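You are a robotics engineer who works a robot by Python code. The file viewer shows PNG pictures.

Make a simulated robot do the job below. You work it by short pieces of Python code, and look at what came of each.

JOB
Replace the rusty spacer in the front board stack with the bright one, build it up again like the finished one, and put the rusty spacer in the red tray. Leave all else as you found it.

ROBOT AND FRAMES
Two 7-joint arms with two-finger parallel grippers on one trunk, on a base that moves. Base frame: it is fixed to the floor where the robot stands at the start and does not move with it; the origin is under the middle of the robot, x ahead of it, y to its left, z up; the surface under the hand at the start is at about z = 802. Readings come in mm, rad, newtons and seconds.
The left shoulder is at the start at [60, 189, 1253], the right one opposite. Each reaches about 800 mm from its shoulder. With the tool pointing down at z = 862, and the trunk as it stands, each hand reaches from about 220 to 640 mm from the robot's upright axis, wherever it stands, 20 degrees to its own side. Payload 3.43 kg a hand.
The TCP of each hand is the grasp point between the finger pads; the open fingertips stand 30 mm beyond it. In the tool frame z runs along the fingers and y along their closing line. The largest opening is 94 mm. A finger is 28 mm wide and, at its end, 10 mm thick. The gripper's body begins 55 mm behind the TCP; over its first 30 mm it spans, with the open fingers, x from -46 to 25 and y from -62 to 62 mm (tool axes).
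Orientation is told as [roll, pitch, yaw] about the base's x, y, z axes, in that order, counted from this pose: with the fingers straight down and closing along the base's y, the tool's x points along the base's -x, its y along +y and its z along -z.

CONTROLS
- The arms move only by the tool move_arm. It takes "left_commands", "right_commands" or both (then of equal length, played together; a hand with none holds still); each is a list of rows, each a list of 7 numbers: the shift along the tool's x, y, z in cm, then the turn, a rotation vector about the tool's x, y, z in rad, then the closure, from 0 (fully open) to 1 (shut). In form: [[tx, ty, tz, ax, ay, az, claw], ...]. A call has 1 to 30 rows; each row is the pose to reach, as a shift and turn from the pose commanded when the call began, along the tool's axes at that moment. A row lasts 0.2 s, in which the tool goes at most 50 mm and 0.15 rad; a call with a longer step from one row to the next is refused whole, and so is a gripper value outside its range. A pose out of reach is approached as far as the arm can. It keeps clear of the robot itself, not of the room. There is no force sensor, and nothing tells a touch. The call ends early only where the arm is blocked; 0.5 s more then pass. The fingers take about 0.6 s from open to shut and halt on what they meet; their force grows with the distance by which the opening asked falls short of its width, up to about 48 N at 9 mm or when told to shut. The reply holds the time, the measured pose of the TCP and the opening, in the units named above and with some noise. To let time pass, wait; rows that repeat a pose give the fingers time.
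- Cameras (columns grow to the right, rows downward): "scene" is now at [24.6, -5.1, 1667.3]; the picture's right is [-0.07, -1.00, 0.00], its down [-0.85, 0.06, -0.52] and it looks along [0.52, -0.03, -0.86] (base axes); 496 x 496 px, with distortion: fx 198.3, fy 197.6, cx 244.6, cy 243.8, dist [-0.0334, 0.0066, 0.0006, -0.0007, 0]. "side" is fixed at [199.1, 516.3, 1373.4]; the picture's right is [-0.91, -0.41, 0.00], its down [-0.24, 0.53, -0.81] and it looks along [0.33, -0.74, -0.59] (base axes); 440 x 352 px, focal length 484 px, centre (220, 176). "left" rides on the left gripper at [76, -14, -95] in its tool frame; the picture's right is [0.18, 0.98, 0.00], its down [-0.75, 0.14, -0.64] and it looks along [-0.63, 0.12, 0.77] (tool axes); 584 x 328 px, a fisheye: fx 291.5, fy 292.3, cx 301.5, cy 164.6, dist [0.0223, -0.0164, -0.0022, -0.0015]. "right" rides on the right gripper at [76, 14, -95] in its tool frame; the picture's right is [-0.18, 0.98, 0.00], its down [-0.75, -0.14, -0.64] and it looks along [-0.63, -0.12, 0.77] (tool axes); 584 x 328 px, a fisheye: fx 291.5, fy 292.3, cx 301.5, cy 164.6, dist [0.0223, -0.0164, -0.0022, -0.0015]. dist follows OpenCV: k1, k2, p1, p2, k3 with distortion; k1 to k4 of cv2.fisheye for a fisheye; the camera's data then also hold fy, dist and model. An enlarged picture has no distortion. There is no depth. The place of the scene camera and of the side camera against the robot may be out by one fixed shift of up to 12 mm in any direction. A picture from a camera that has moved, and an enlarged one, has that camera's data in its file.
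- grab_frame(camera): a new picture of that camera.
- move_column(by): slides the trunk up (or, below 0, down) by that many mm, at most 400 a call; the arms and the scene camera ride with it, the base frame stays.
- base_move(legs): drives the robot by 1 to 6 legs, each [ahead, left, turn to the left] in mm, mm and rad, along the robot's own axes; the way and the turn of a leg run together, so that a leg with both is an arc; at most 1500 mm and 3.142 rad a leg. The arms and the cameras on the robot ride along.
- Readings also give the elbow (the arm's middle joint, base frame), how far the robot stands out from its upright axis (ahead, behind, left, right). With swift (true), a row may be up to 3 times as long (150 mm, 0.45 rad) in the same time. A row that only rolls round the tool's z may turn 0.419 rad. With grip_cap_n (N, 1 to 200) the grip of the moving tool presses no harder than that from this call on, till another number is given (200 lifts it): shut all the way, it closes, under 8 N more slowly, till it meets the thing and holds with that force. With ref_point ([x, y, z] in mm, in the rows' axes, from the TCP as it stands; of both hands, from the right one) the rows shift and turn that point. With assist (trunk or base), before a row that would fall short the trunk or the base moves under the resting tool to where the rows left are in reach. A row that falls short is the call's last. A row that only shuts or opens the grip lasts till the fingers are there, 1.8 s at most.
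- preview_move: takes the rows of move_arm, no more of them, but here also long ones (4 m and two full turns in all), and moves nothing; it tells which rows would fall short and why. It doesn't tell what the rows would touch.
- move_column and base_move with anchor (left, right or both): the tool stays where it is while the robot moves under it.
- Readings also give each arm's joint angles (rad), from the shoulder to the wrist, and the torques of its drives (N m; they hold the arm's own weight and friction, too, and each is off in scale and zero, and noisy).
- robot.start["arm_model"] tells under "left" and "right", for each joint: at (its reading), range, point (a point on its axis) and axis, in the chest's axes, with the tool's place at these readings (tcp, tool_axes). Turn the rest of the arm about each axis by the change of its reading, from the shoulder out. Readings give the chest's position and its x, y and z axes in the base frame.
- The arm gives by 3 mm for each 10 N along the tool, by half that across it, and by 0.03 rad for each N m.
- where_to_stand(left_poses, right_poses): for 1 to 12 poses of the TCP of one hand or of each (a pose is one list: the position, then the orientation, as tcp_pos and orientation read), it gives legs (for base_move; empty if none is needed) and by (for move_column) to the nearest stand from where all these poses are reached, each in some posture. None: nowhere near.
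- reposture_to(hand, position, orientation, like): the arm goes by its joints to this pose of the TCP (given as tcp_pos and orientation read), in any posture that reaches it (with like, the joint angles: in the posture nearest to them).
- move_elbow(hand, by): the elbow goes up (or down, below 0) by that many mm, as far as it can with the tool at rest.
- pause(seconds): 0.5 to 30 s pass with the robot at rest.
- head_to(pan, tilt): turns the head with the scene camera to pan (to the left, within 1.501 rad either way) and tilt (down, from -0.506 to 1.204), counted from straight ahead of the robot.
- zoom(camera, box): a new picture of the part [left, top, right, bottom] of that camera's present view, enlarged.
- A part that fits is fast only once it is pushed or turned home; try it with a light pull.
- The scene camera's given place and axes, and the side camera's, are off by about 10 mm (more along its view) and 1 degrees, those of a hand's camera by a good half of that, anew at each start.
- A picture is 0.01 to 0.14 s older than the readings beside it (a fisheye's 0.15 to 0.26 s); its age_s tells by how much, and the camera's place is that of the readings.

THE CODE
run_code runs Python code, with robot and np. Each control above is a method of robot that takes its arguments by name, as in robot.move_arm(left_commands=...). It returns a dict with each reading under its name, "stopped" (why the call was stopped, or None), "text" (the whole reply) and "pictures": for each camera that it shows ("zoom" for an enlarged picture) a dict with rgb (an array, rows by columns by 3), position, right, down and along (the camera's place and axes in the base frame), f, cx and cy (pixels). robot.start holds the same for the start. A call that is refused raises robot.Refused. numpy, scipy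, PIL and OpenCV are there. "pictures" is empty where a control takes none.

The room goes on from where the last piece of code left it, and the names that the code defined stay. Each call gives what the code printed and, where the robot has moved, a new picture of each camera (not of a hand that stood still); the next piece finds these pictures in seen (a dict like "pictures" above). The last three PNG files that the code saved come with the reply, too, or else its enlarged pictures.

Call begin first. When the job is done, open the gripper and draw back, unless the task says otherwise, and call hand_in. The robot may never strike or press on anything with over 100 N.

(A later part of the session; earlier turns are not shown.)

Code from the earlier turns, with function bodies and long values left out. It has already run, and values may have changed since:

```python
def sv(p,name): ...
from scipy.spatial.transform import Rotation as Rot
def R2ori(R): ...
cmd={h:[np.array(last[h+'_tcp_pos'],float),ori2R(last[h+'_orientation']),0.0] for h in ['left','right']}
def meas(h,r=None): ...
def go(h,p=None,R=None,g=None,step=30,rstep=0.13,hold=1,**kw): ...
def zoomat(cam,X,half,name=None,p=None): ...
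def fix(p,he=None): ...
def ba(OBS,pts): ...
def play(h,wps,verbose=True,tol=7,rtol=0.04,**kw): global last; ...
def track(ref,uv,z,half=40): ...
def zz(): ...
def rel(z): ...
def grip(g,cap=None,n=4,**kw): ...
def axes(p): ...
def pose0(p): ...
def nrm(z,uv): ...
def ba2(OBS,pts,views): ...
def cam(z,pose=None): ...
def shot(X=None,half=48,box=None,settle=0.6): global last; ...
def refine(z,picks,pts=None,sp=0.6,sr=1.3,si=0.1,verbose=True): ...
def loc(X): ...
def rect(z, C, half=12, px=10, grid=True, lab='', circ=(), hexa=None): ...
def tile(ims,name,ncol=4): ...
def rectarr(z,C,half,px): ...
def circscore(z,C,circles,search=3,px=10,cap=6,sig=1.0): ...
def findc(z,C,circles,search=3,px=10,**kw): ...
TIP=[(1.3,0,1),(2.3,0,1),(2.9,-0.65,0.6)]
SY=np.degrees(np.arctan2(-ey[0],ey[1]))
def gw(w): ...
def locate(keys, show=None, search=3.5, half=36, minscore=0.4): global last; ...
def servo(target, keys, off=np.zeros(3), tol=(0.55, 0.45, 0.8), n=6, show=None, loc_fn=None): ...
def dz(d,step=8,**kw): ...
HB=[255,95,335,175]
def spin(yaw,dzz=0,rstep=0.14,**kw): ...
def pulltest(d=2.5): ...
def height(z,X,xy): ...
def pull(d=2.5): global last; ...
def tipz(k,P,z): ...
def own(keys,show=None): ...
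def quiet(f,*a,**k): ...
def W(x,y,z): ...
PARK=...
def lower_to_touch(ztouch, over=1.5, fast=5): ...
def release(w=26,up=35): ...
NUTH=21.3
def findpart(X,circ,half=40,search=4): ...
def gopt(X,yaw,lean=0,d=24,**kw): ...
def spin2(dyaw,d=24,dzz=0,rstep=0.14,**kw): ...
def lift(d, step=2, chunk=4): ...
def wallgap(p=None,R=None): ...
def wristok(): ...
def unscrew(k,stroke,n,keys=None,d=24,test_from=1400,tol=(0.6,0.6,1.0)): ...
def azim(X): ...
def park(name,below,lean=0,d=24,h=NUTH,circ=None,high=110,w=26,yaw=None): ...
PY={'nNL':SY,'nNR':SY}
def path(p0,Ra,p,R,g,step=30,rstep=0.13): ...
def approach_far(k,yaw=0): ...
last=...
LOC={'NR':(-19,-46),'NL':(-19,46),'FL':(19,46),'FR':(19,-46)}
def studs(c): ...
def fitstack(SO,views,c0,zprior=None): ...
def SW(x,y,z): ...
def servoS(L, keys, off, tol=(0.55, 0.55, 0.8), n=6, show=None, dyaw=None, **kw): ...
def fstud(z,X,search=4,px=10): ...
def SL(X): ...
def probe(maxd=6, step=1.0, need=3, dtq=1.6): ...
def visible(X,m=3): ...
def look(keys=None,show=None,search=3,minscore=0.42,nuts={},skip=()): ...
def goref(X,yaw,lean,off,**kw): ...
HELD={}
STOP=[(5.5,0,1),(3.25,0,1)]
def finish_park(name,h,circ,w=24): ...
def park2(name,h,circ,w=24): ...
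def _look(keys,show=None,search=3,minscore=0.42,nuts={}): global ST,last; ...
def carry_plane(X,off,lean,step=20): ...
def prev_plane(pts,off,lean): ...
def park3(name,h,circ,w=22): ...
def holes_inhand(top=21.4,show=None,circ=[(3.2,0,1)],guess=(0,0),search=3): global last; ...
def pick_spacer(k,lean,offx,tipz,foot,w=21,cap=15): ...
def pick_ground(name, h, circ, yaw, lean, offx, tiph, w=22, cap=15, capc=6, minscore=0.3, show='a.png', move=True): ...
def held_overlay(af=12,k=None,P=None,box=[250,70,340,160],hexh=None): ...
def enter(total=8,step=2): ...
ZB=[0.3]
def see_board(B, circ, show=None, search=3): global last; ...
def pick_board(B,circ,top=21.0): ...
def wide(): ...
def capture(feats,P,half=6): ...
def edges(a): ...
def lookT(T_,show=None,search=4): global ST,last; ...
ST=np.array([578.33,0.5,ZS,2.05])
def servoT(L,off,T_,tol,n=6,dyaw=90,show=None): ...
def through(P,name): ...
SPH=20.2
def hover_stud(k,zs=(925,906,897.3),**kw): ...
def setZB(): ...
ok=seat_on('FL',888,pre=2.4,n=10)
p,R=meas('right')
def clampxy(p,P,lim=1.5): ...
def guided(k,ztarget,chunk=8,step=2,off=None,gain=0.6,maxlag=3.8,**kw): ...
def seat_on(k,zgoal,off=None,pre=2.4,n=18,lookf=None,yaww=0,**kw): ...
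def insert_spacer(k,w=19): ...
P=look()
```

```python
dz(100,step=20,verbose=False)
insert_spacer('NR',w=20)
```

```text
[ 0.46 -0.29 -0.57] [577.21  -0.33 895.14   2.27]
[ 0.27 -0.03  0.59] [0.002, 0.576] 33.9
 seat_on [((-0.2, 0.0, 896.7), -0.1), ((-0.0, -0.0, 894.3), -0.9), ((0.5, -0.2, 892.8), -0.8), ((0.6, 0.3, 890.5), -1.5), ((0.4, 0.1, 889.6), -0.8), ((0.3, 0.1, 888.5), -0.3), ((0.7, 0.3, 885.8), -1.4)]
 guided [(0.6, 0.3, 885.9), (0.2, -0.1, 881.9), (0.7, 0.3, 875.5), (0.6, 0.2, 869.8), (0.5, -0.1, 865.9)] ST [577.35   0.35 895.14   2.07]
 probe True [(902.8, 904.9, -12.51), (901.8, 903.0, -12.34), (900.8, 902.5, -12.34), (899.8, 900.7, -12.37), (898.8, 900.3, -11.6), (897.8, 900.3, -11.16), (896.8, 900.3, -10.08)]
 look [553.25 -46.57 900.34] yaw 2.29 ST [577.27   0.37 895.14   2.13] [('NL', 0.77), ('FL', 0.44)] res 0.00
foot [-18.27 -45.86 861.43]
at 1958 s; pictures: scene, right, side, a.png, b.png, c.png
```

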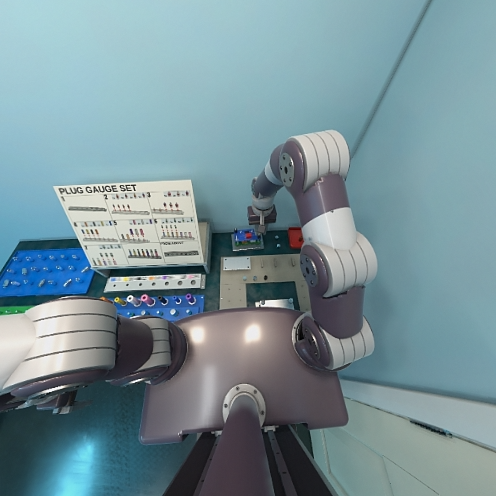

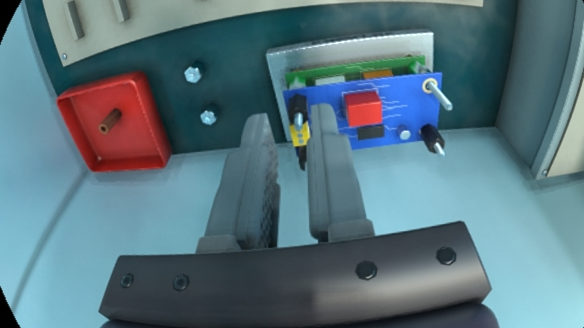

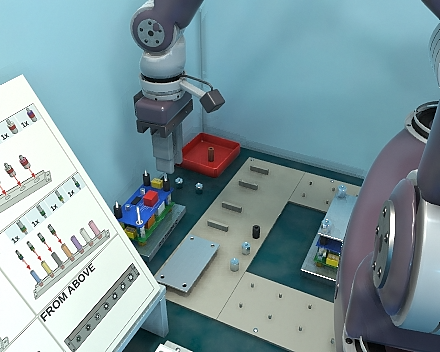

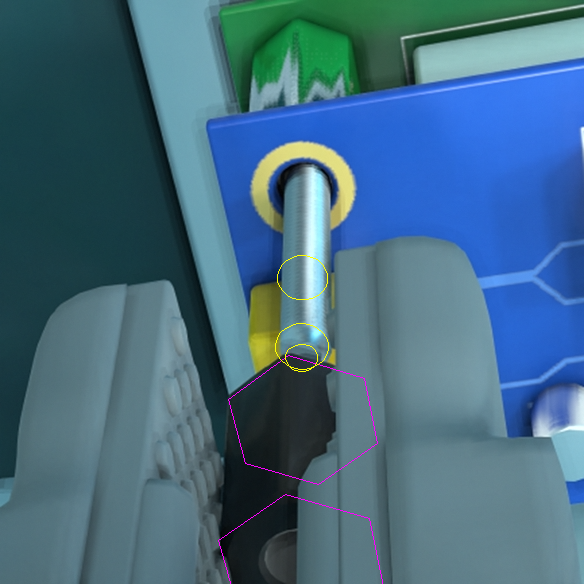

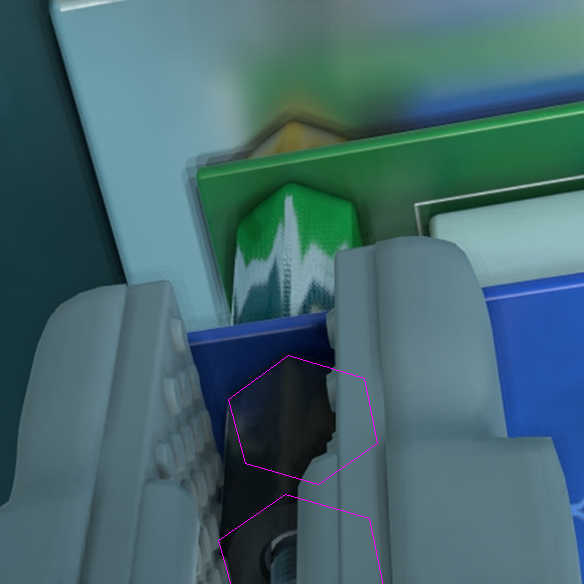

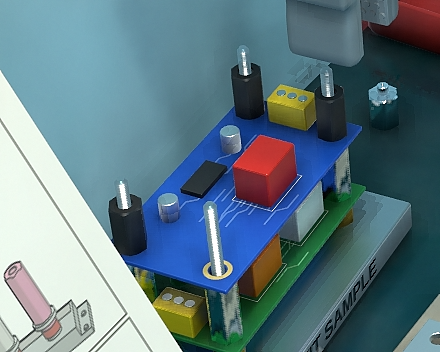

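```python
dz(10,verbose=False)
gopt(PARK['sNL']+[0,0,120],SY,0,30,verbose=False)
h0,h1=pick_ground('sNL',SPH,STOP,PY['sNL'],0,0,8,w=21,cap=25,capc=1.5,minscore=0.4)
HELD['foot'][0]+=0.5
lift(8,step=2); dz(100,step=20,verbose=False)
insert_spacer('NL',w=21)
```

```text
at [398.75 -58.21 804.3 ] err [-0.27 -0.   -0.81] 1
 at [399.23 -59.15 804.3 ] err [ 0.12  0.11 -0.31] 3
right at [399.5 -59.8 841.9] ypr [-2.12  0.06 -0.06] err [ 0.03 -0.39 -0.52] rerr [-0.96  1.03 -2.94] w 11.4
foot in hand [-0.12  0.   38.31]
[ 0.4   0.24 -0.72] [577.21   0.24 895.14   1.94]
[ 0.59 -0.48 -0.26] [0.003, 0.672] 32.2
 seat_on [((-0.6, 0.5, 897.6), -0.5), ((-0.5, 0.1, 895.8), -0.7), ((-0.5, 0.2, 894.5), -0.4), ((-0.1, -0.4, 893.1), -0.2), ((0.8, -0.4, 890.7), -1.0), ((0.8, -0.2, 889.3), -0.8), ((0.7, -0.5, 887.8), -0.7)]
 guided [(0.8, -0.6, 887.7), (0.8, -0.3, 882.4), (1.0, -0.4, 876.3), (0.7, -0.0, 871.1), (0.8, -0.3, 865.3)] ST [576.77   0.33 895.14   1.9 ]
 probe True [(902.3, 903.1, -12.74), (901.3, 902.9, -12.59), (900.3, 901.8, -13.45), (899.3, 899.7, -12.65), (898.3, 899.1, -12.56), (897.3, 897.8, -11.56), (896.3, 897.8, -11.33), (895.3, 897.8, -11.21)]
 look [557.42  45.33 898.3 ] yaw 1.94 ST [577.13   0.34 895.14   2.04] [('NR', 0.78), ('FR', 0.63)] res 0.02
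foot [-18.26  45.74 859.99]
at 2021 s; pictures: scene, right, side, a.png, b.png, c.png
```

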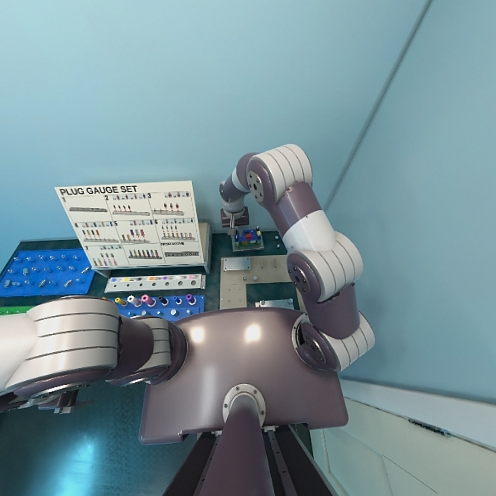

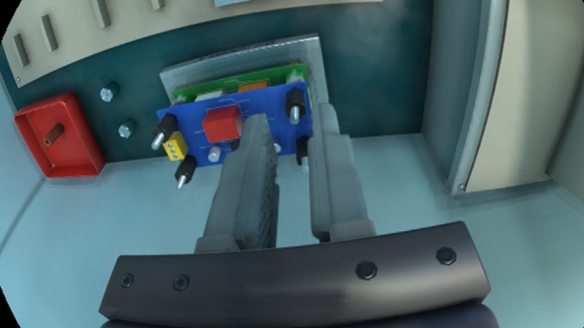

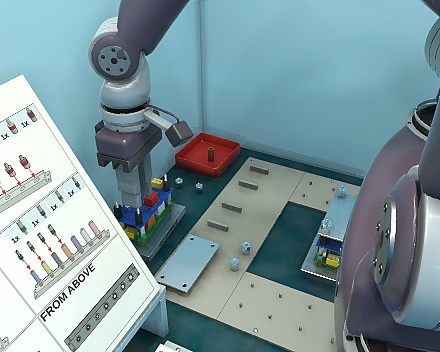

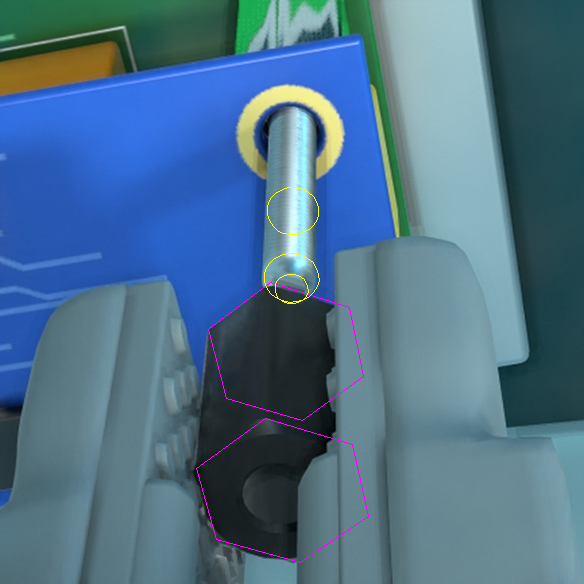

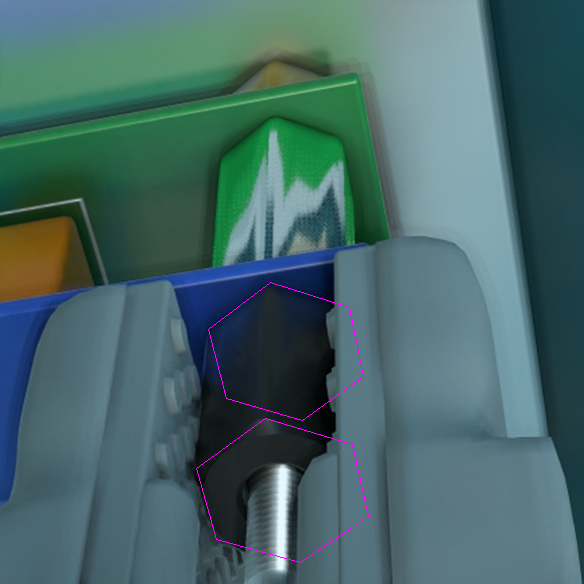

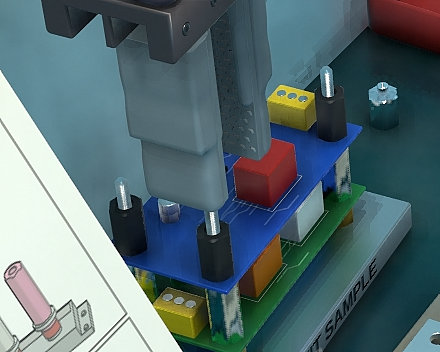

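```python
dz(25,verbose=False); grip(gw(68),n=3,verbose=False)
gopt([560,0,935],ST[3]+90,0,22,verbose=False); goref(SW(0,0,930),ST[3]+90,0,np.zeros(3),step=6,verbose=False)
P=look(show='b.png'); P=look()
FEAT={'bF':(42,-67.5,816.6),'gN':(-27.5,-55,829.4),'gF':(27.5,-55,829.4),'uN':(-27.5,-55,862),'uF':(27.5,-55,862)}
TT,z=capture(FEAT,P,half=5); lookT(TT,'c.png')
go('right',cmd['right'][0]+[-10,0,25],step=10,verbose=False)
PB=np.array([468.5,50.8,819.3,SY]); PH=[(3.2,-0.3,1),(3.55,0,0.7)]
PB=pick_board(PB,PH)
lift(8,step=2); dz(60,step=15,verbose=False)
xh,Q=holes_inhand(top=21,circ=PH,show='a.png')
```

```text
look [575.21  -0.32 929.66] yaw 92.02 ST [577.38   0.18 895.14   2.23] [('NR', 0.53), ('FR', 0.67), ('NL', 0.91), ('FL', 0.85)] res 0.02
 look [575.32  -0.4  929.72] yaw 92.02 ST [577.49   0.14 895.14   2.23] [('NR', 0.53), ('FR', 0.64), ('NL', 0.94), ('FL', 0.85)] res 0.02
 lookT [575.36  -0.41 929.63] yaw 92.02 ST [577.53   0.11 895.14   2.24] [('bF', 0.99), ('gN', 0.98), ('gF', 0.98), ('uN', 0.98), ('uF', 0.99)] res 0.02
 board [469.07  52.59 819.3   -1.8 ] dz 0.03 4 res 0.07
 board [468.31  52.47 819.3   -1.75] dz 0.59 4 res 0.08
 err [ 0.12  0.14 -0.03] 0.04247534141696008
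 board [468.44  52.12 819.3   -1.73] dz 0.31 4 res 0.12
 board [468.55  52.4  819.3   -1.72] dz 0.61 4 res 0.08
 board [468.58  52.5  819.3   -1.74] dz 0.60 4 res 0.07
 err [ 0.07 -0.46  0.01] 0.06236176526905979
right at [468.6  52.2 841.4] ypr [88.12  0.11  0.  ] err [-2.61 -0.14 -0.04] rerr [-2.    0.07  1.27] w 55.3
 in hand [ 1.26  0.09 21.01  0.62 -3.42  1.71] res 0.04 [0.85, 0.92, 0.92, 0.81]
at 2048 s; pictures: scene, right, side, b.png, c.png, a.png
```

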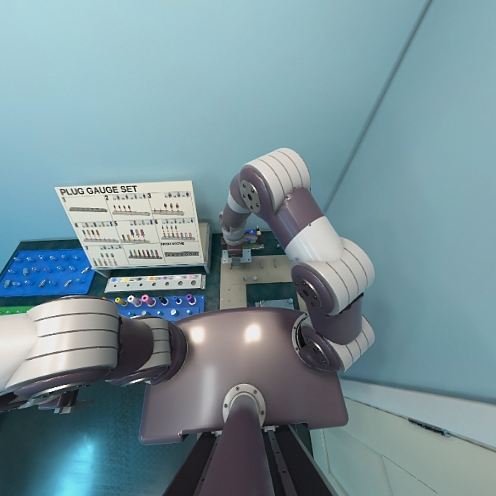

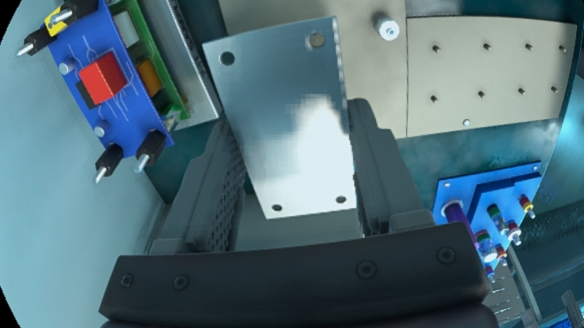

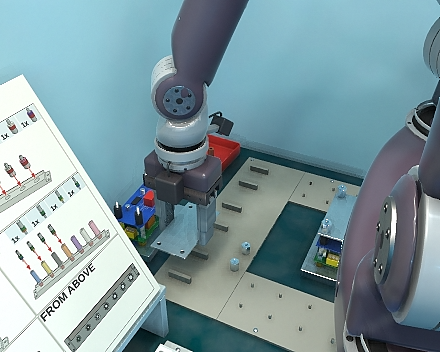

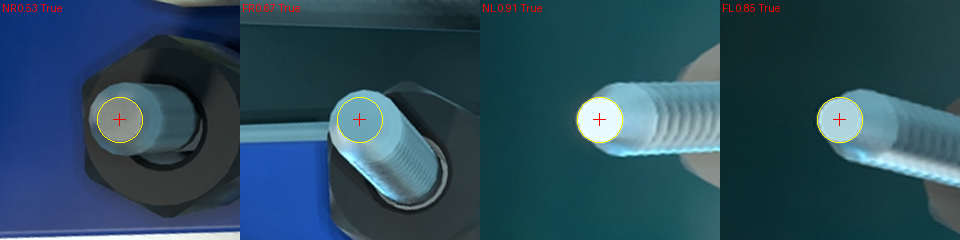

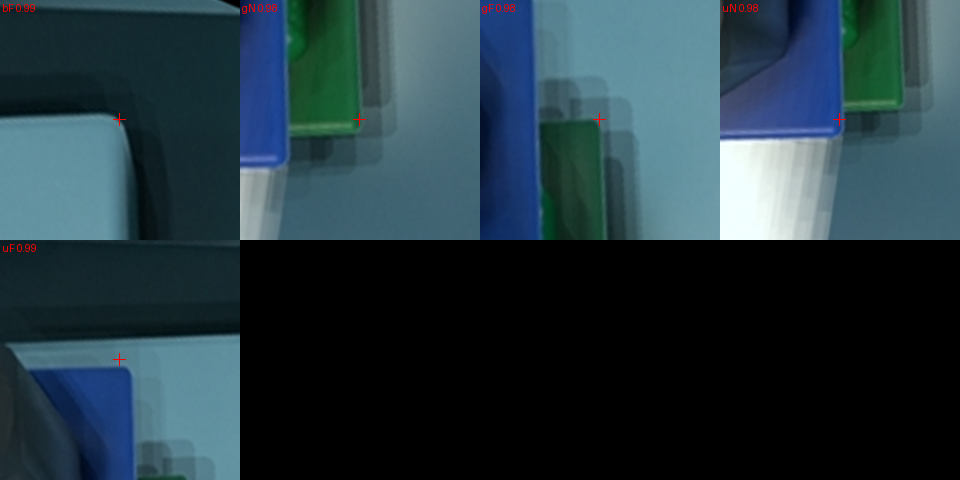

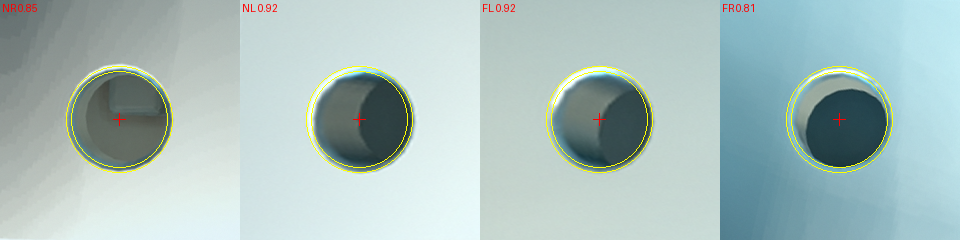

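```python
HELD.update(foot=xh[:3]+[0,0,3.0],lean=0); print(HELD['foot'])
dz(45,step=15,verbose=False)
goref(SW(-20,0,928),ST[3]+90,0,HELD['foot'],step=20,verbose=False); goref(SW(-1,0,926),ST[3]+90,0,HELD['foot'],step=6,verbose=False); dz(-19,step=5,verbose=False)
def servoT(L,off,T_,tol,n=6,dyaw=90,show=None):
    for it in range(n+1):
        P=lookT(T_,show); e=SW(*L)-(P[0]+P[1]@off); ey=ST[3]+dyaw-np.degrees(R2ori(P[1])[2])
        if (np.all(np.abs(e)<tol) and abs(ey)<0.33) or it==n: break
        assert np.linalg.norm(e)<8 and abs(ey)<3,(e,ey)
        go('right',cmd['right'][0]+e*(1 if it==0 else 0.7),Rot.from_euler('z',ey*0.8 if abs(ey)>0.3 else 0,degrees=True).as_matrix()@cmd['right'][1],verbose=False,hold=2,step=3)
    print('servo err',e,'yaw %.2f'%ey,'after',it); return P,e
P,e=servoT((0,0,906),HELD['foot'],TT,(0.8,0.8,1.5))
dz(-8.3,step=3,verbose=False)
P,e=servoT((0,0,897.3),HELD['foot'],TT,(0.55,0.55,0.8),show='a.png',n=4)
through(P,'b.png')
```

```text
[ 1.26  0.09 24.01]
 lookT [575.95   0.15 931.45] yaw 92.35 ST [577.82  -0.1  895.14   2.22] [('bF', 0.99), ('gN', 0.69), ('gF', 0.94), ('uN', 0.66), ('uF', 0.94)] res 0.09
 lookT [576.16   1.99 930.83] yaw 92.34 ST [577.41   0.78 895.14   2.18] [('bF', 0.98), ('gN', 0.69), ('gF', 0.87), ('uN', 0.67), ('uF', 0.9)] res 0.17
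 lookT [576.77   1.96 929.19] yaw 92.38 ST [577.18   0.72 895.14   2.22] [('bF', 0.97), ('gN', 0.68), ('gF', 0.88), ('uN', 0.61), ('uF', 0.85)] res 0.19
servo err [0.44 0.02 0.82] yaw -0.16 after 2
 lookT [578.12   2.97 921.24] yaw 92.38 ST [577.5    0.61 895.14   2.34] [('bF', 0.97), ('gN', 0.58), ('gF', 0.87), ('uF', 0.95)] res 0.07
 lookT [577.22   1.56 920.82] yaw 92.39 ST [577.39   0.65 895.14   2.25] [('bF', 0.98), ('gN', 0.56), ('gF', 0.94), ('uF', 0.97)] res 0.06
servo err [0.23 0.37 0.49] yaw -0.14 after 1
at 2060 s; pictures: scene, right, side, a.png, b.png
```

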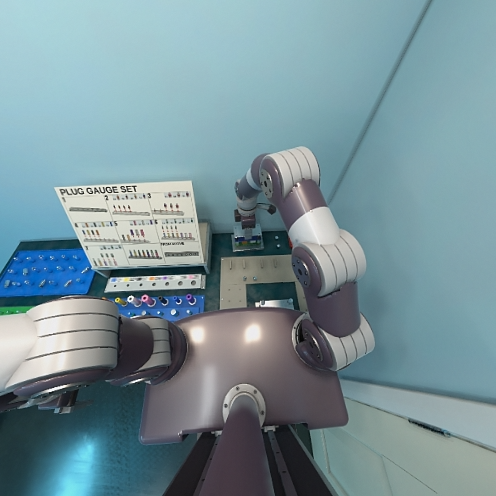

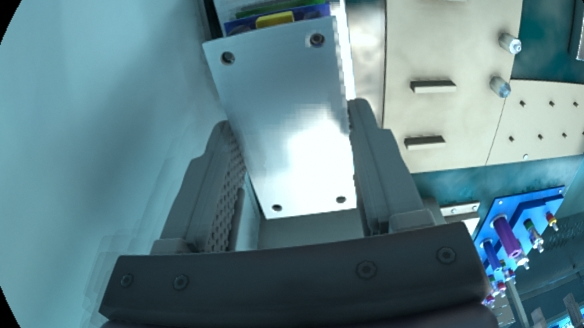

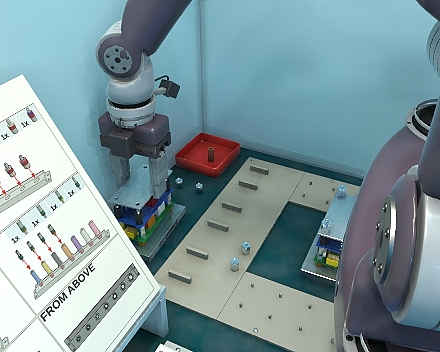

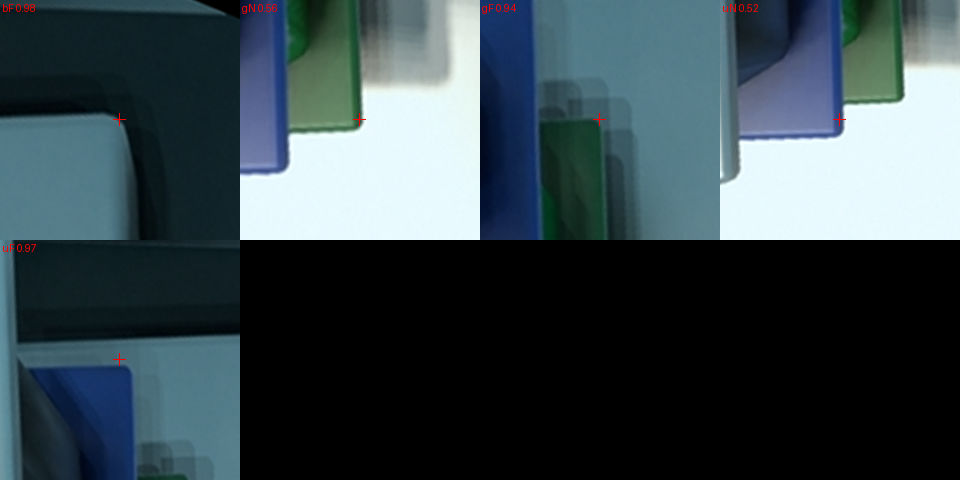

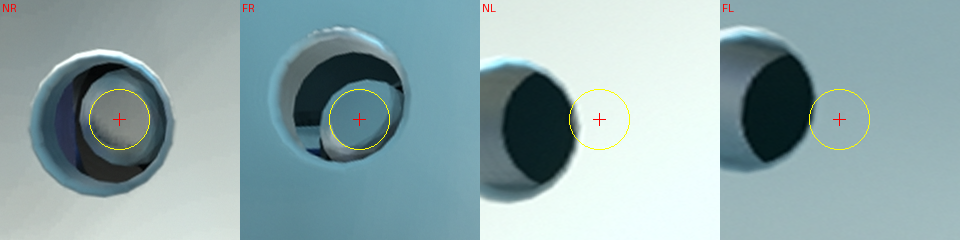

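```python
grip(1.0,cap=32,n=4,verbose=False)
ok=seat_on((0,0),888.5,pre=1.9,lookf=lambda: lookT(TT),yaww=0.5); assert ok
guided((0,0),885,chunk=4)
assert probe(9); P=look(); F=SL(P[0]+P[1]@HELD['foot']); print('foot',F)
xh2,_=holes_inhand(top=21,circ=PH,show='a.png')
assert F[2]<883.3
dz(2.2,step=1.5,verbose=False); release(67,up=45)
P=look(show='b.png')
gopt([545,0,940],ST[3]+45,0,22,verbose=False); gopt([535,0,940],ST[3],0,22,verbose=False)
sv(zoomat('side',SW(0,0,865),42),'c.png')
```

```text
seat_on [((0.4, -0.4, 896.8), -0.5), ((-0.0, -0.2, 895.4), -0.3), ((-0.1, -0.9, 894.1), 0.1), ((-0.3, 0.3, 892.5), 0.1), ((0.2, 0.2, 890.8), -0.1), ((0.6, 0.3, 889.2), -0.0), ((-0.3, -0.9, 887.2), -0.4)]
 guided [(-0.3, -0.7, 886.9), (-0.6, 0.4, 885.1)] ST [577.3    0.98 895.14   2.24]
 probe True [(909.2, 909.0, -15.73), (908.2, 908.1, -15.89), (907.2, 906.3, -15.01), (906.2, 907.8, -15.06), (905.2, 907.8, -13.96), (904.2, 907.2, -13.59), (903.2, 907.2, -12.47), (902.2, 907.1, -10.28)]
 look [576.86   2.89 907.28] yaw 92.41 ST [577.06   0.93 895.14   2.27] [('NR', 0.53), ('FR', 0.63), ('NL', 0.84), ('FL', 0.87)] res 0.05
foot [ -0.23   0.61 883.28]
 in hand [ 1.48  0.09 20.41 -7.57  7.79  2.81] res 0.23 [0.62, 0.73, 0.6, 0.57]
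 look [578.55   2.94 949.58] yaw 92.40 ST [577.7    0.64 895.14   2.29] [('NR', 0.8), ('NL', 0.75), ('FL', 0.73)] res 0.07
at 2087 s; pictures: scene, right, side, a.png, b.png, c.png
```

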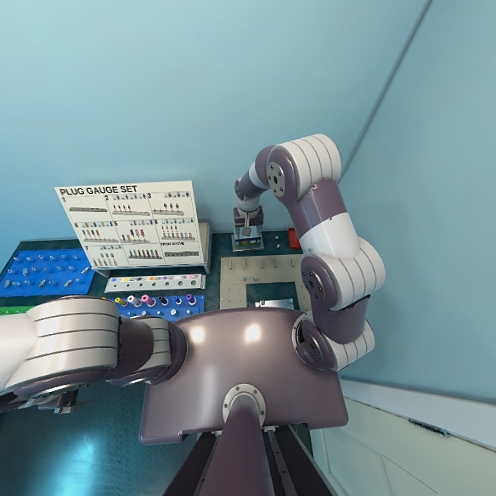

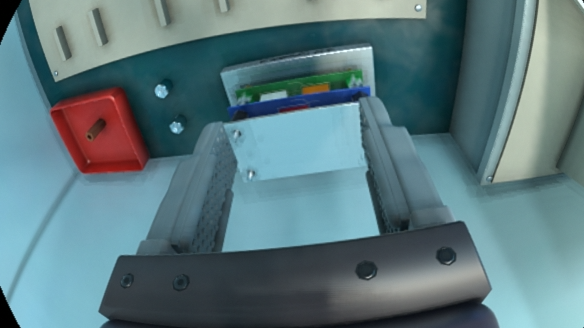

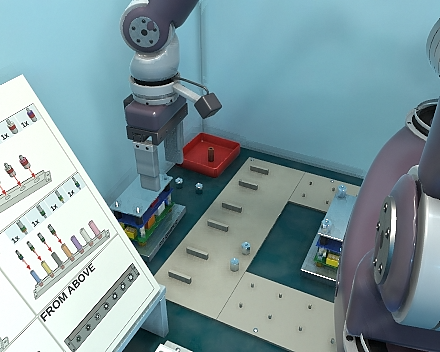

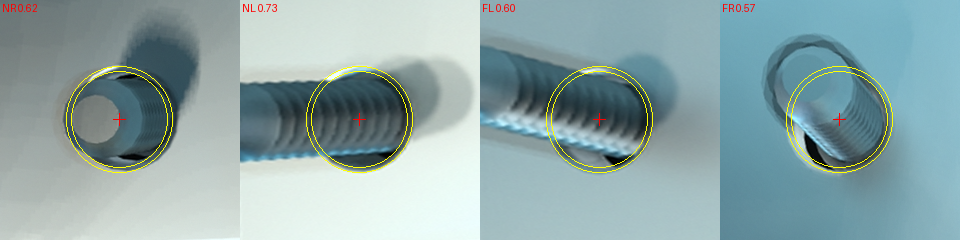

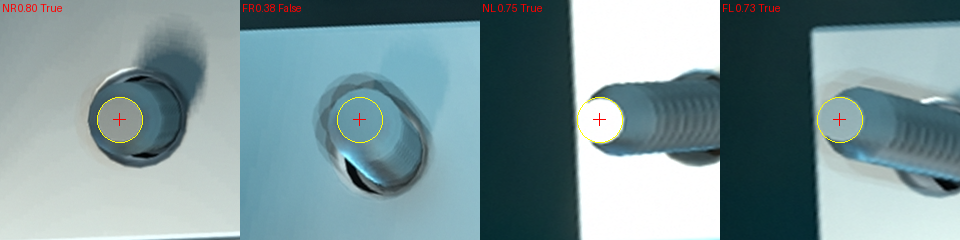

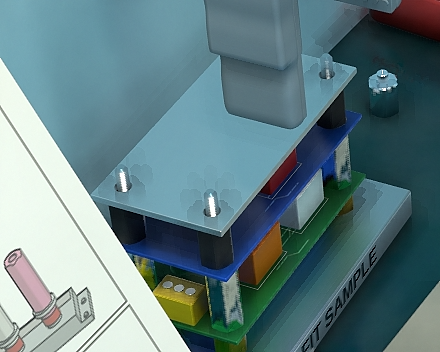

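```python
def hover_stud(k,zs=(925,906,897.3),yaw=0,**kw):
    a,b=LOC[k]; off=HELD['foot']; lean=HELD['lean']
    goref(SW(a-4,b,zs[0]),ST[3]+yaw,lean,off,step=20,verbose=False); goref(SW(a,b,zs[1]+1),ST[3]+yaw,lean,off,step=6,verbose=False)
    P,e=quiet(servoS,(a,b,zs[1]),None,off,tol=(0.8,0.8,1.5),**kw); print(e,ST)
    im=held_overlay(k=k,P=P,af=HELD.get('af',12),hexh=HELD.get('hexh'))
    dz(zs[2]-zs[1]+0.5,step=3,verbose=False)
    P,e=servoS((a,b,zs[2]),None,off,tol=(0.55,0.55,0.9),n=5,**kw); print(e,last['right_joint angles'][4:6],wallgap()); setZB()
    return im
NUTS={}
gopt(PARK['nNR']+[0,0,120],SY,0,30,verbose=False)
h0,h1=pick_ground('nNR',NUTH,TIP,PY['nNR'],0,0,6,w=23,cap=30,minscore=0.42,show='b.png')
HELD.update(af=13,hexh=16.6)
lift(8,step=2); dz(100,step=20,verbose=False)
im=hover_stud('NR',yaw=60,skip=('NR',)); im.save('a.png')
ok=seat_on('NR',890.5,skip=('NR',)); print(ok)
if ok: probe(6); P=look(skip=('NR',)); print(SL(P[0]+P[1]@HELD['foot']))
sv(zoomat('side',SW(-19,-46,895),20),'c.png')
```

```text
at [400.5  -15.66 804.3 ] err [ 0.39  0.17 -0.55] 2
 at [401.   -16.74 804.3 ] err [-0.86 -0.35 -0.86] 5
right at [400.3 -16.2 841. ] ypr [-1.78  0.   -0.06] err [-1.57 -0.41  0.37] rerr [-1.    0.03  3.06] w 12.4
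foot in hand [ 0.83  0.   36.86]
[ 0.69  0.5  -0.97] [577.76   0.86 895.14   2.29]
 look [560.   -46.5  935.71] yaw 62.01 ST [577.68   0.61 895.14   2.29] [('NL', 0.85)] res 0.01
 look [560.53 -46.1  933.79] yaw 62.03 ST [577.63   0.67 895.14   2.29] [('NL', 0.85)] res 0.00
 look [561.2  -45.68 933.28] yaw 62.06 ST [577.71   0.6  895.14   2.29] [('NL', 0.86)] res 0.00
servo err [-0.27  0.14  0.88] yaw 0.00 after 2
[-0.27  0.14  0.88] [0.007, 0.613] 15.8
 seat_on [((0.3, -0.1, 896.4), -0.7), ((0.8, -0.4, 895.8), 0.3), ((0.2, -0.1, 893.5), -0.4), ((0.4, 1.3, 891.4), -0.9), ((0.6, 0.6, 889.5), -1.3)]
True
 probe True [(927.1, 925.5, -14.52), (926.1, 924.6, -14.39), (925.1, 924.1, -14.04), (924.1, 923.0, -14.21), (923.1, 923.0, -13.31), (922.1, 923.0, -12.92), (921.1, 922.9, -12.31)]
 look [561.24 -44.73 923.49] yaw 62.04 ST [577.7    0.27 895.14   2.29] [('NL', 0.86)] res 0.00
[-18.66 -44.82 886.62]
at 2135 s; pictures: scene, right, side, b.png, a.png, c.png
```

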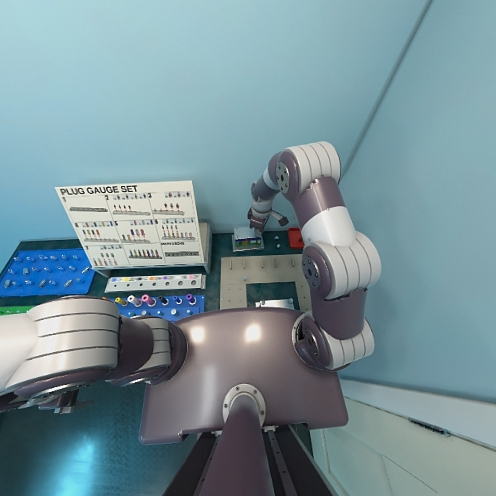

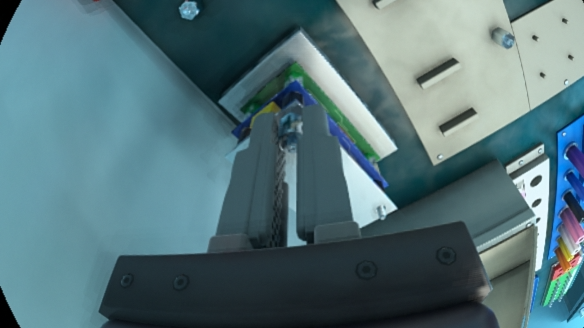

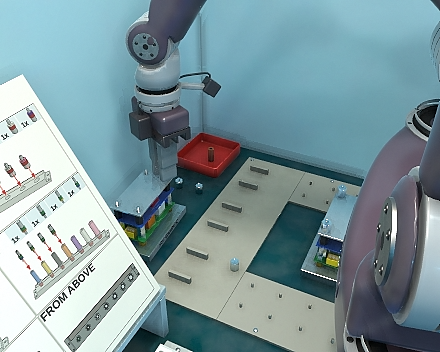

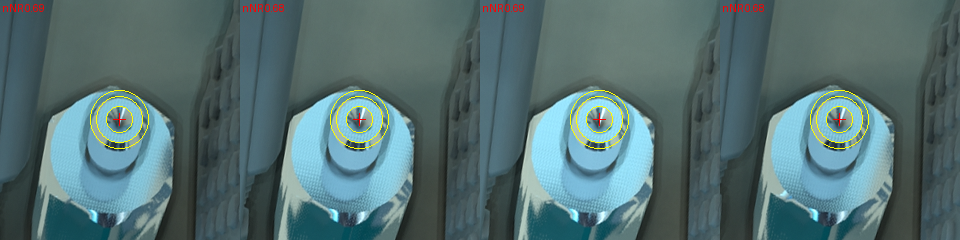

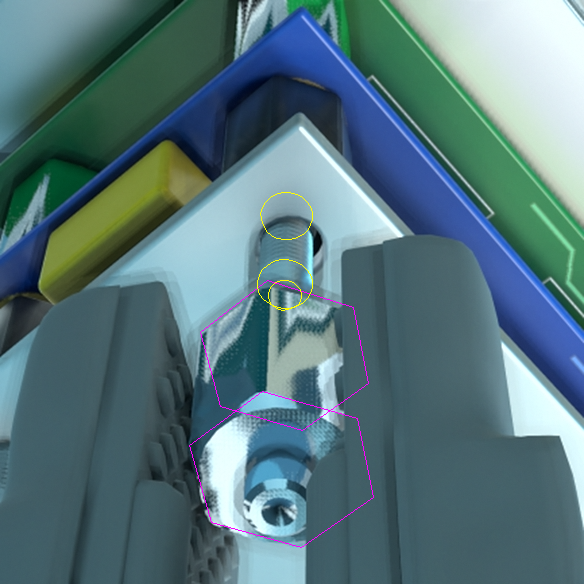

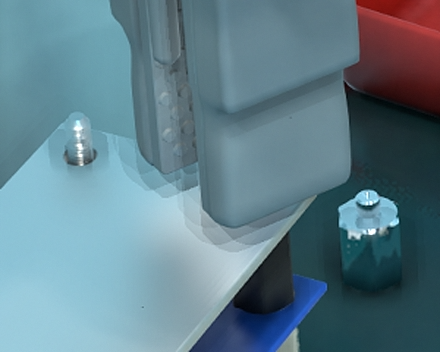

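```python
def spin3(dyaw,off,dzz=0,rstep=0.14,**kw):
    p0,Ra,g=cmd['right']; c=p0+Ra@off
    n=max(1,int(np.ceil(abs(np.radians(dyaw))/rstep))); w=[]
    for k in range(1,n+1):
        R=Rot.from_euler('z',dyaw*k/n,degrees=True).as_matrix()@Ra; w.append((c+[0,0,dzz*k/n]-R@off,R,g))
    return play('right',w+[w[-1]],verbose=False,**kw)
p,R=meas('right'); print(p-cmd['right'][0])
dz(0.5,verbose=False)
for i in range(4):
    spin3(-30,np.array([0.5,0,24]),-0.07); print(last['right_tcp_pos'],last['right_gripper_width'],last['right_joint torques'],np.degrees(last['right_orientation'][2]-R2ori(cmd['right'][1])[2]).round(2))
dz(1.6,step=1,verbose=False); print(pull(2.5)); dz(-2.5,step=1.5,verbose=False)
```

```text
[-0.4   0.67  1.81]
[561.6, -45.6, 921.9] 12.4 [0.35, -12.7, -6.45, -2.56, -0.43, 0.34, 0.05] -0.03
[561.2, -47.3, 922.8] 12.4 [-1.29, -11.07, -4.88, -1.26, -0.03, 0.57, 0.04] 0.06
[560.6, -47.6, 922.3] 12.4 [-2.7, -11.59, -4.83, -1.01, 0.08, 0.19, 0.05] -0.14
[559.6, -45.7, 922.7] 12.4 [-1.96, -12.15, -6.5, -2.17, -0.11, 0.05, 0.05] -0.04
  pull 922.7 922.7 [-3.94 -3.87 -2.91] free? False
False
at 2143 s; pictures: scene, right, side
```

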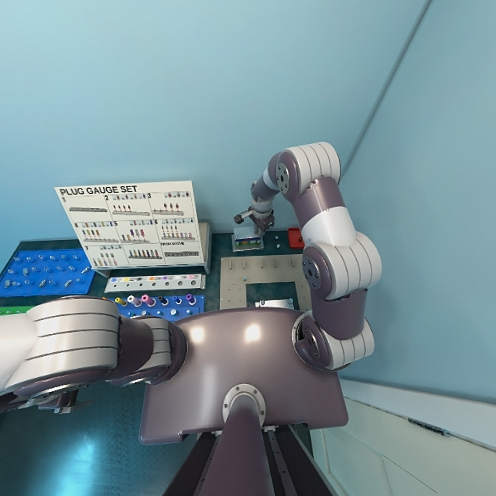

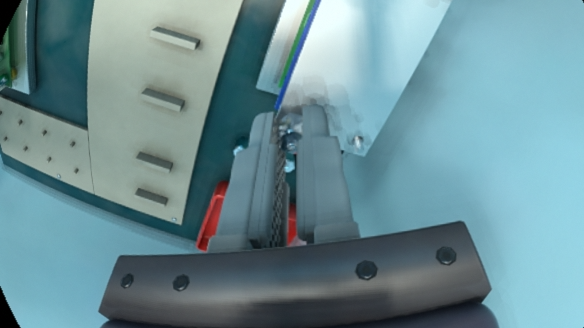

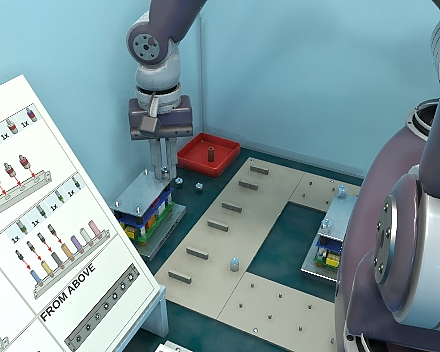

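```python
TIPZ=906.25; PITCH=0.8; TOT=1500
done={'NR':120}
def tipest(k): return TIPZ+PITCH*max(0,TOT-done[k])/360
def centre(k,d,tol=(0.6,0.6,1.0),n=4):
    NUTS[k]=tipest(k)
    return quiet(servoS,(*LOC[k],NUTS[k]-9.6),None,np.array([0,0,d]),tol=tol,n=n,nuts=NUTS)
def screw(k,stroke,upto,d=24,tol=(0.6,0.6,1.0)):
    # starts with open fingers at the stroke's start yaw; ends the same way
    while done[k]+stroke<=upto:
        P,e=centre(k,d,tol)
        grip(1.0,cap=30,n=6,verbose=False); w0=last['right_gripper_width']
        spin2(-stroke,d,-PITCH*stroke/360); done[k]+=stroke; w1=last['right_gripper_width']
        print(done[k],e,w0,w1,'tq7',last['right_joint torques'][6],'ST',ST[[0,1,3]],last['right_joint angles'][4:6],wallgap())
        tight=w1>w0+0.35 or abs(last['right_joint torques'][6])>0.25
        grip(gw(24),n=3,verbose=False); spin2(stroke,d); wristok()
        if tight: print('resistance'); return True
        assert wallgap()>3
    NUTS[k]=tipest(k); return False
def tipheight(k,show=None):
    others={a:b for a,b in NUTS.items() if a!=k}
    P=look(skip=(k,),nuts=others); X0=SW(*LOC[k],NUTS.get(k,TIPZ)); z=shot(X0,36,settle=0); z['pose']=P; X,s=findc(z,X0,TIP); Y=height(z,X,X0)
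    print(k,'tip z',Y[2].round(2),'side',(Y-X0)[:2],round(float(s),2)); return Y[2]
grip(gw(24),n=3,verbose=False); spin2(120,24)
screw('NR',120,1320)
```

```text
240 [-0.09  0.41  0.76] 12.2 12.2 tq7 0.09 ST [577.38   0.12   2.29] [0.009, 0.593] 17.3
360 [-0.8  -0.71  1.37] 12.5 12.5 tq7 0.0 ST [577.11  -0.39   2.29] [-0.002, 0.604] 17.4
480 [ 0.01  0.5  -0.77] 12.3 12.3 tq7 0.06 ST [577.21  -0.71   2.29] [0.009, 0.604] 18.6
600 [-0.25  0.53  0.13] 12.6 12.6 tq7 0.01 ST [577.1   -0.1    2.29] [0.009, 0.613] 17.6
720 [-0.14 -0.53 -0.05] 12.5 12.5 tq7 -0.01 ST [577.31  -0.28   2.29] [-0.003, 0.613] 18.1
840 [-0.2   0.41  0.6 ] 12.4 12.4 tq7 0.0 ST [577.49   0.23   2.29] [0.003, 0.614] 17.4
960 [-0.08 -1.5  -0.09] 12.3 12.3 tq7 0.0 ST [576.95  -0.36   2.29] [0.009, 0.613] 18.1
1080 [-0.52 -0.12  0.75] 12.5 12.5 tq7 -0.04 ST [577.35  -0.4    2.29] [0.003, 0.611] 17.2
1200 [-0.32  0.19  0.55] 12.3 12.3 tq7 0.07 ST [577.39  -0.46   2.29] [0.009, 0.614] 17.2
1320 [ 0.34  0.11 -0.79] 12.5 12.5 tq7 0.09 ST [576.87  -0.57   2.28] [0.005, 0.609] 18.9
at 2277 s; pictures: scene, right, side, 3640_zoom.png, 3643_zoom.png, 3646_zoom.png
```

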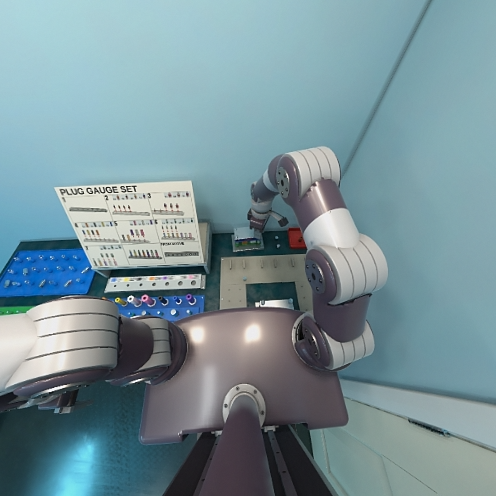

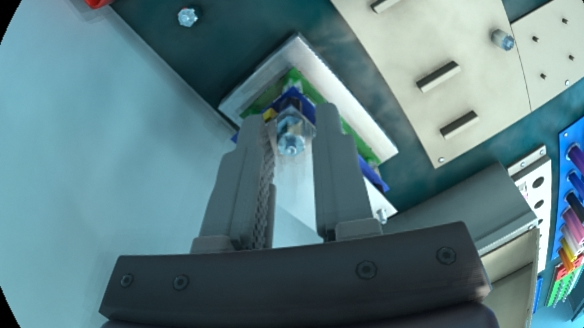

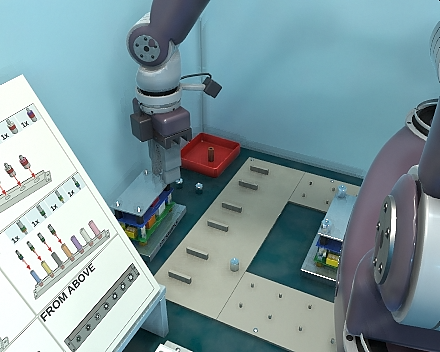

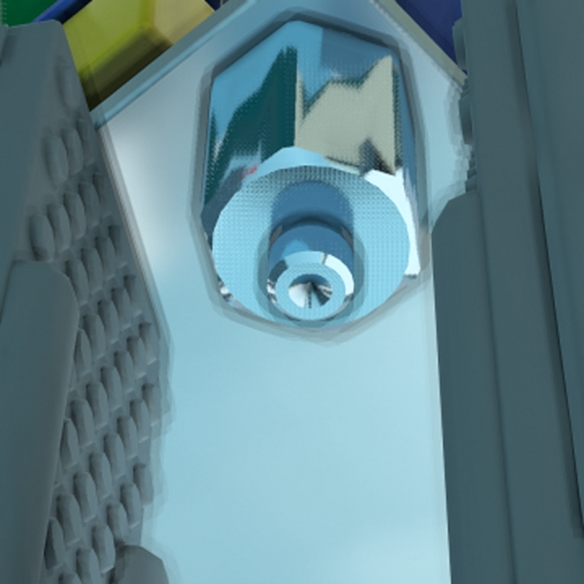

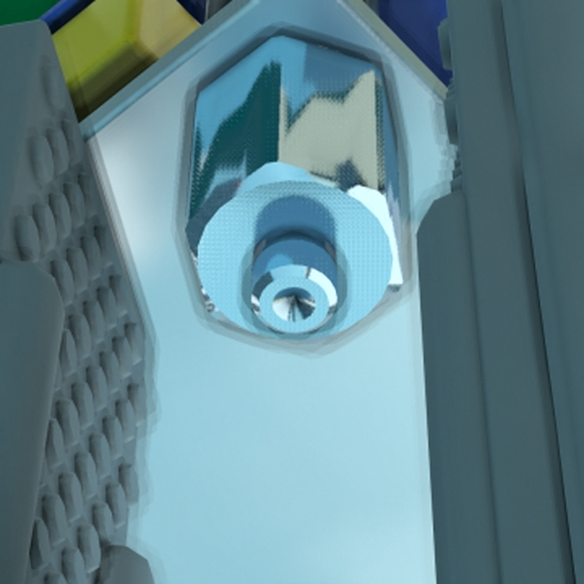

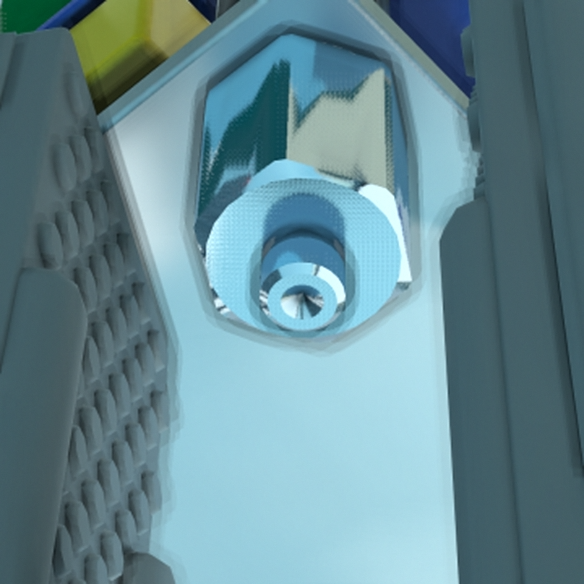

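```python
def finish(k,stroke,d=24,maxtot=1900,stepd=10,tq=0.2,tol=(0.6,0.6,1.0)):
    while done[k]<maxtot:
        P,e=centre(k,d,tol); grip(1.0,cap=30,n=6,verbose=False); w0=last['right_gripper_width']; a=0; log=[]
        while a<stroke:
            spin2(-stepd,d,-PITCH*stepd/360); a+=stepd; w=last['right_gripper_width']; t7=last['right_joint torques'][6]
            lagy=np.degrees(last['right_orientation'][2]-R2ori(cmd['right'][1])[2])
            log.append((done[k]+a,w,t7,round(float(lagy),1)))
            if w>w0+0.25 or abs(t7)>tq:
                done[k]+=a; print(e,w0,log); print('resistance at',done[k]); return a
        done[k]+=a; print(e,w0,log)
        grip(gw(24),n=3,verbose=False); spin2(stroke,d); wristok()
    return None
a=finish('NR',120,maxtot=1680); print(a)
sv(shot(box=HB),'a.png')
```

```text
[-0.03  0.44 -0.72] 12.6 [(1330, 12.6, 0.1, -0.0), (1340, 12.6, 0.09, 0.2), (1350, 12.6, 0.07, -0.1), (1360, 12.6, 0.11, 0.2), (1370, 12.6, 0.15, -0.1), (1380, 12.6, 0.11, 0.2), (1390, 12.6, 0.14, 0.0), (1400, 12.6, 0.11, -0.1), (1410, 12.6, 0.12, 0.1), (1420, 12.6, 0.13, 0.2), (1430, 12.6, 0.18, 0.2), (1440, 12.6, 0.14, 0.1)]
[ 0.09  0.14 -0.74] 12.6 [(1450, 12.6, 0.15, 0.0), (1460, 12.6, 0.19, 0.3), (1470, 12.6, 0.18, 0.1), (1480, 12.6, 0.22, 0.4)]
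resistance at 1480
40
at 2302 s; pictures: scene, right, side, a.png
```

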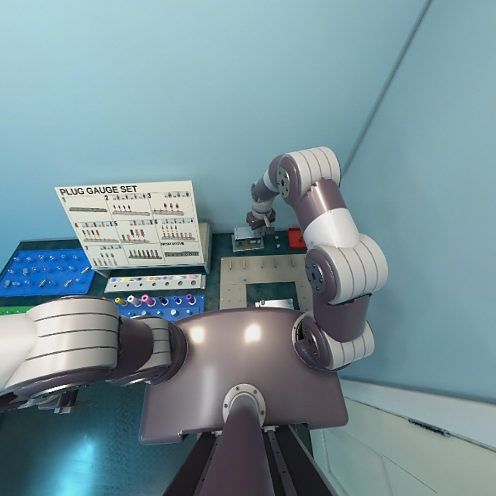

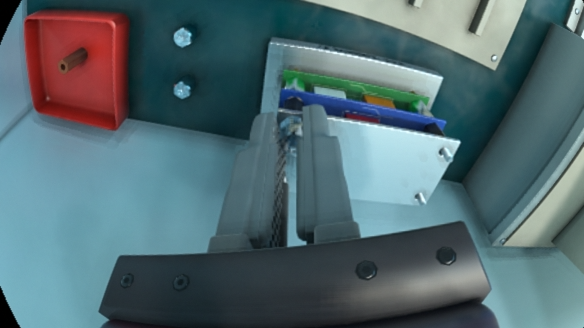

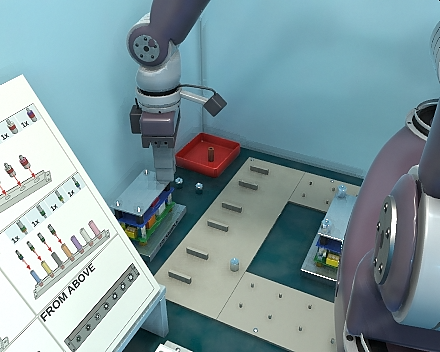

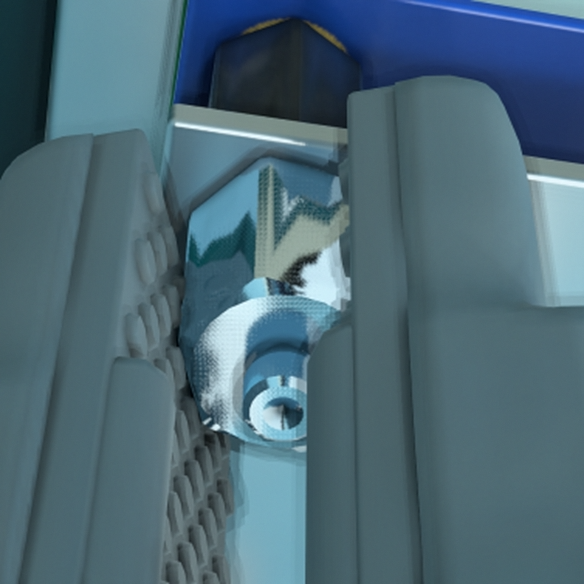

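```python
def tq7(n=3):
    global last
    v=[]
    for i in range(n): last=robot.pause(seconds=0.5); v.append(last['right_joint torques'][6])
    return round(float(np.mean(v)),3)
P=look(['NL','FL']); y0=ST[3]; print(tq7())
for i in range(6):
    spin2(-5,24); done['NR']+=5; t=tq7(2); quiet(look,['NL','FL']); print(done['NR'],t,last['right_gripper_width'],np.degrees(last['right_orientation'][2]-R2ori(cmd['right'][1])[2]).round(2),ST)
    if t>0.32 or last['right_gripper_width']>12.85 or abs(ST[3]-y0)>0.8: break
sv(shot(box=HB),'a.png')
```

```text
look [560.26 -47.25 920.8 ] yaw 22.49 ST [577.18  -0.57 895.14   2.47] [('NL', 0.79), ('FL', 0.59)] res 0.01
0.07
1485 0.12 12.6 0.13 [577.34  -0.68 895.14   2.56]
1490 0.1 12.6 -0.03 [577.39  -0.41 895.14   2.59]
1495 0.075 12.6 0.22 [577.56  -0.51 895.14   2.57]
1500 0.055 12.6 -0.06 [577.39  -0.35 895.14   2.56]
1505 0.12 12.6 0.3 [577.27  -0.59 895.14   2.68]
1510 0.13 12.6 -0.03 [577.24  -0.5  895.14   2.62]
at 2317 s; pictures: scene, right, side, a.png
```

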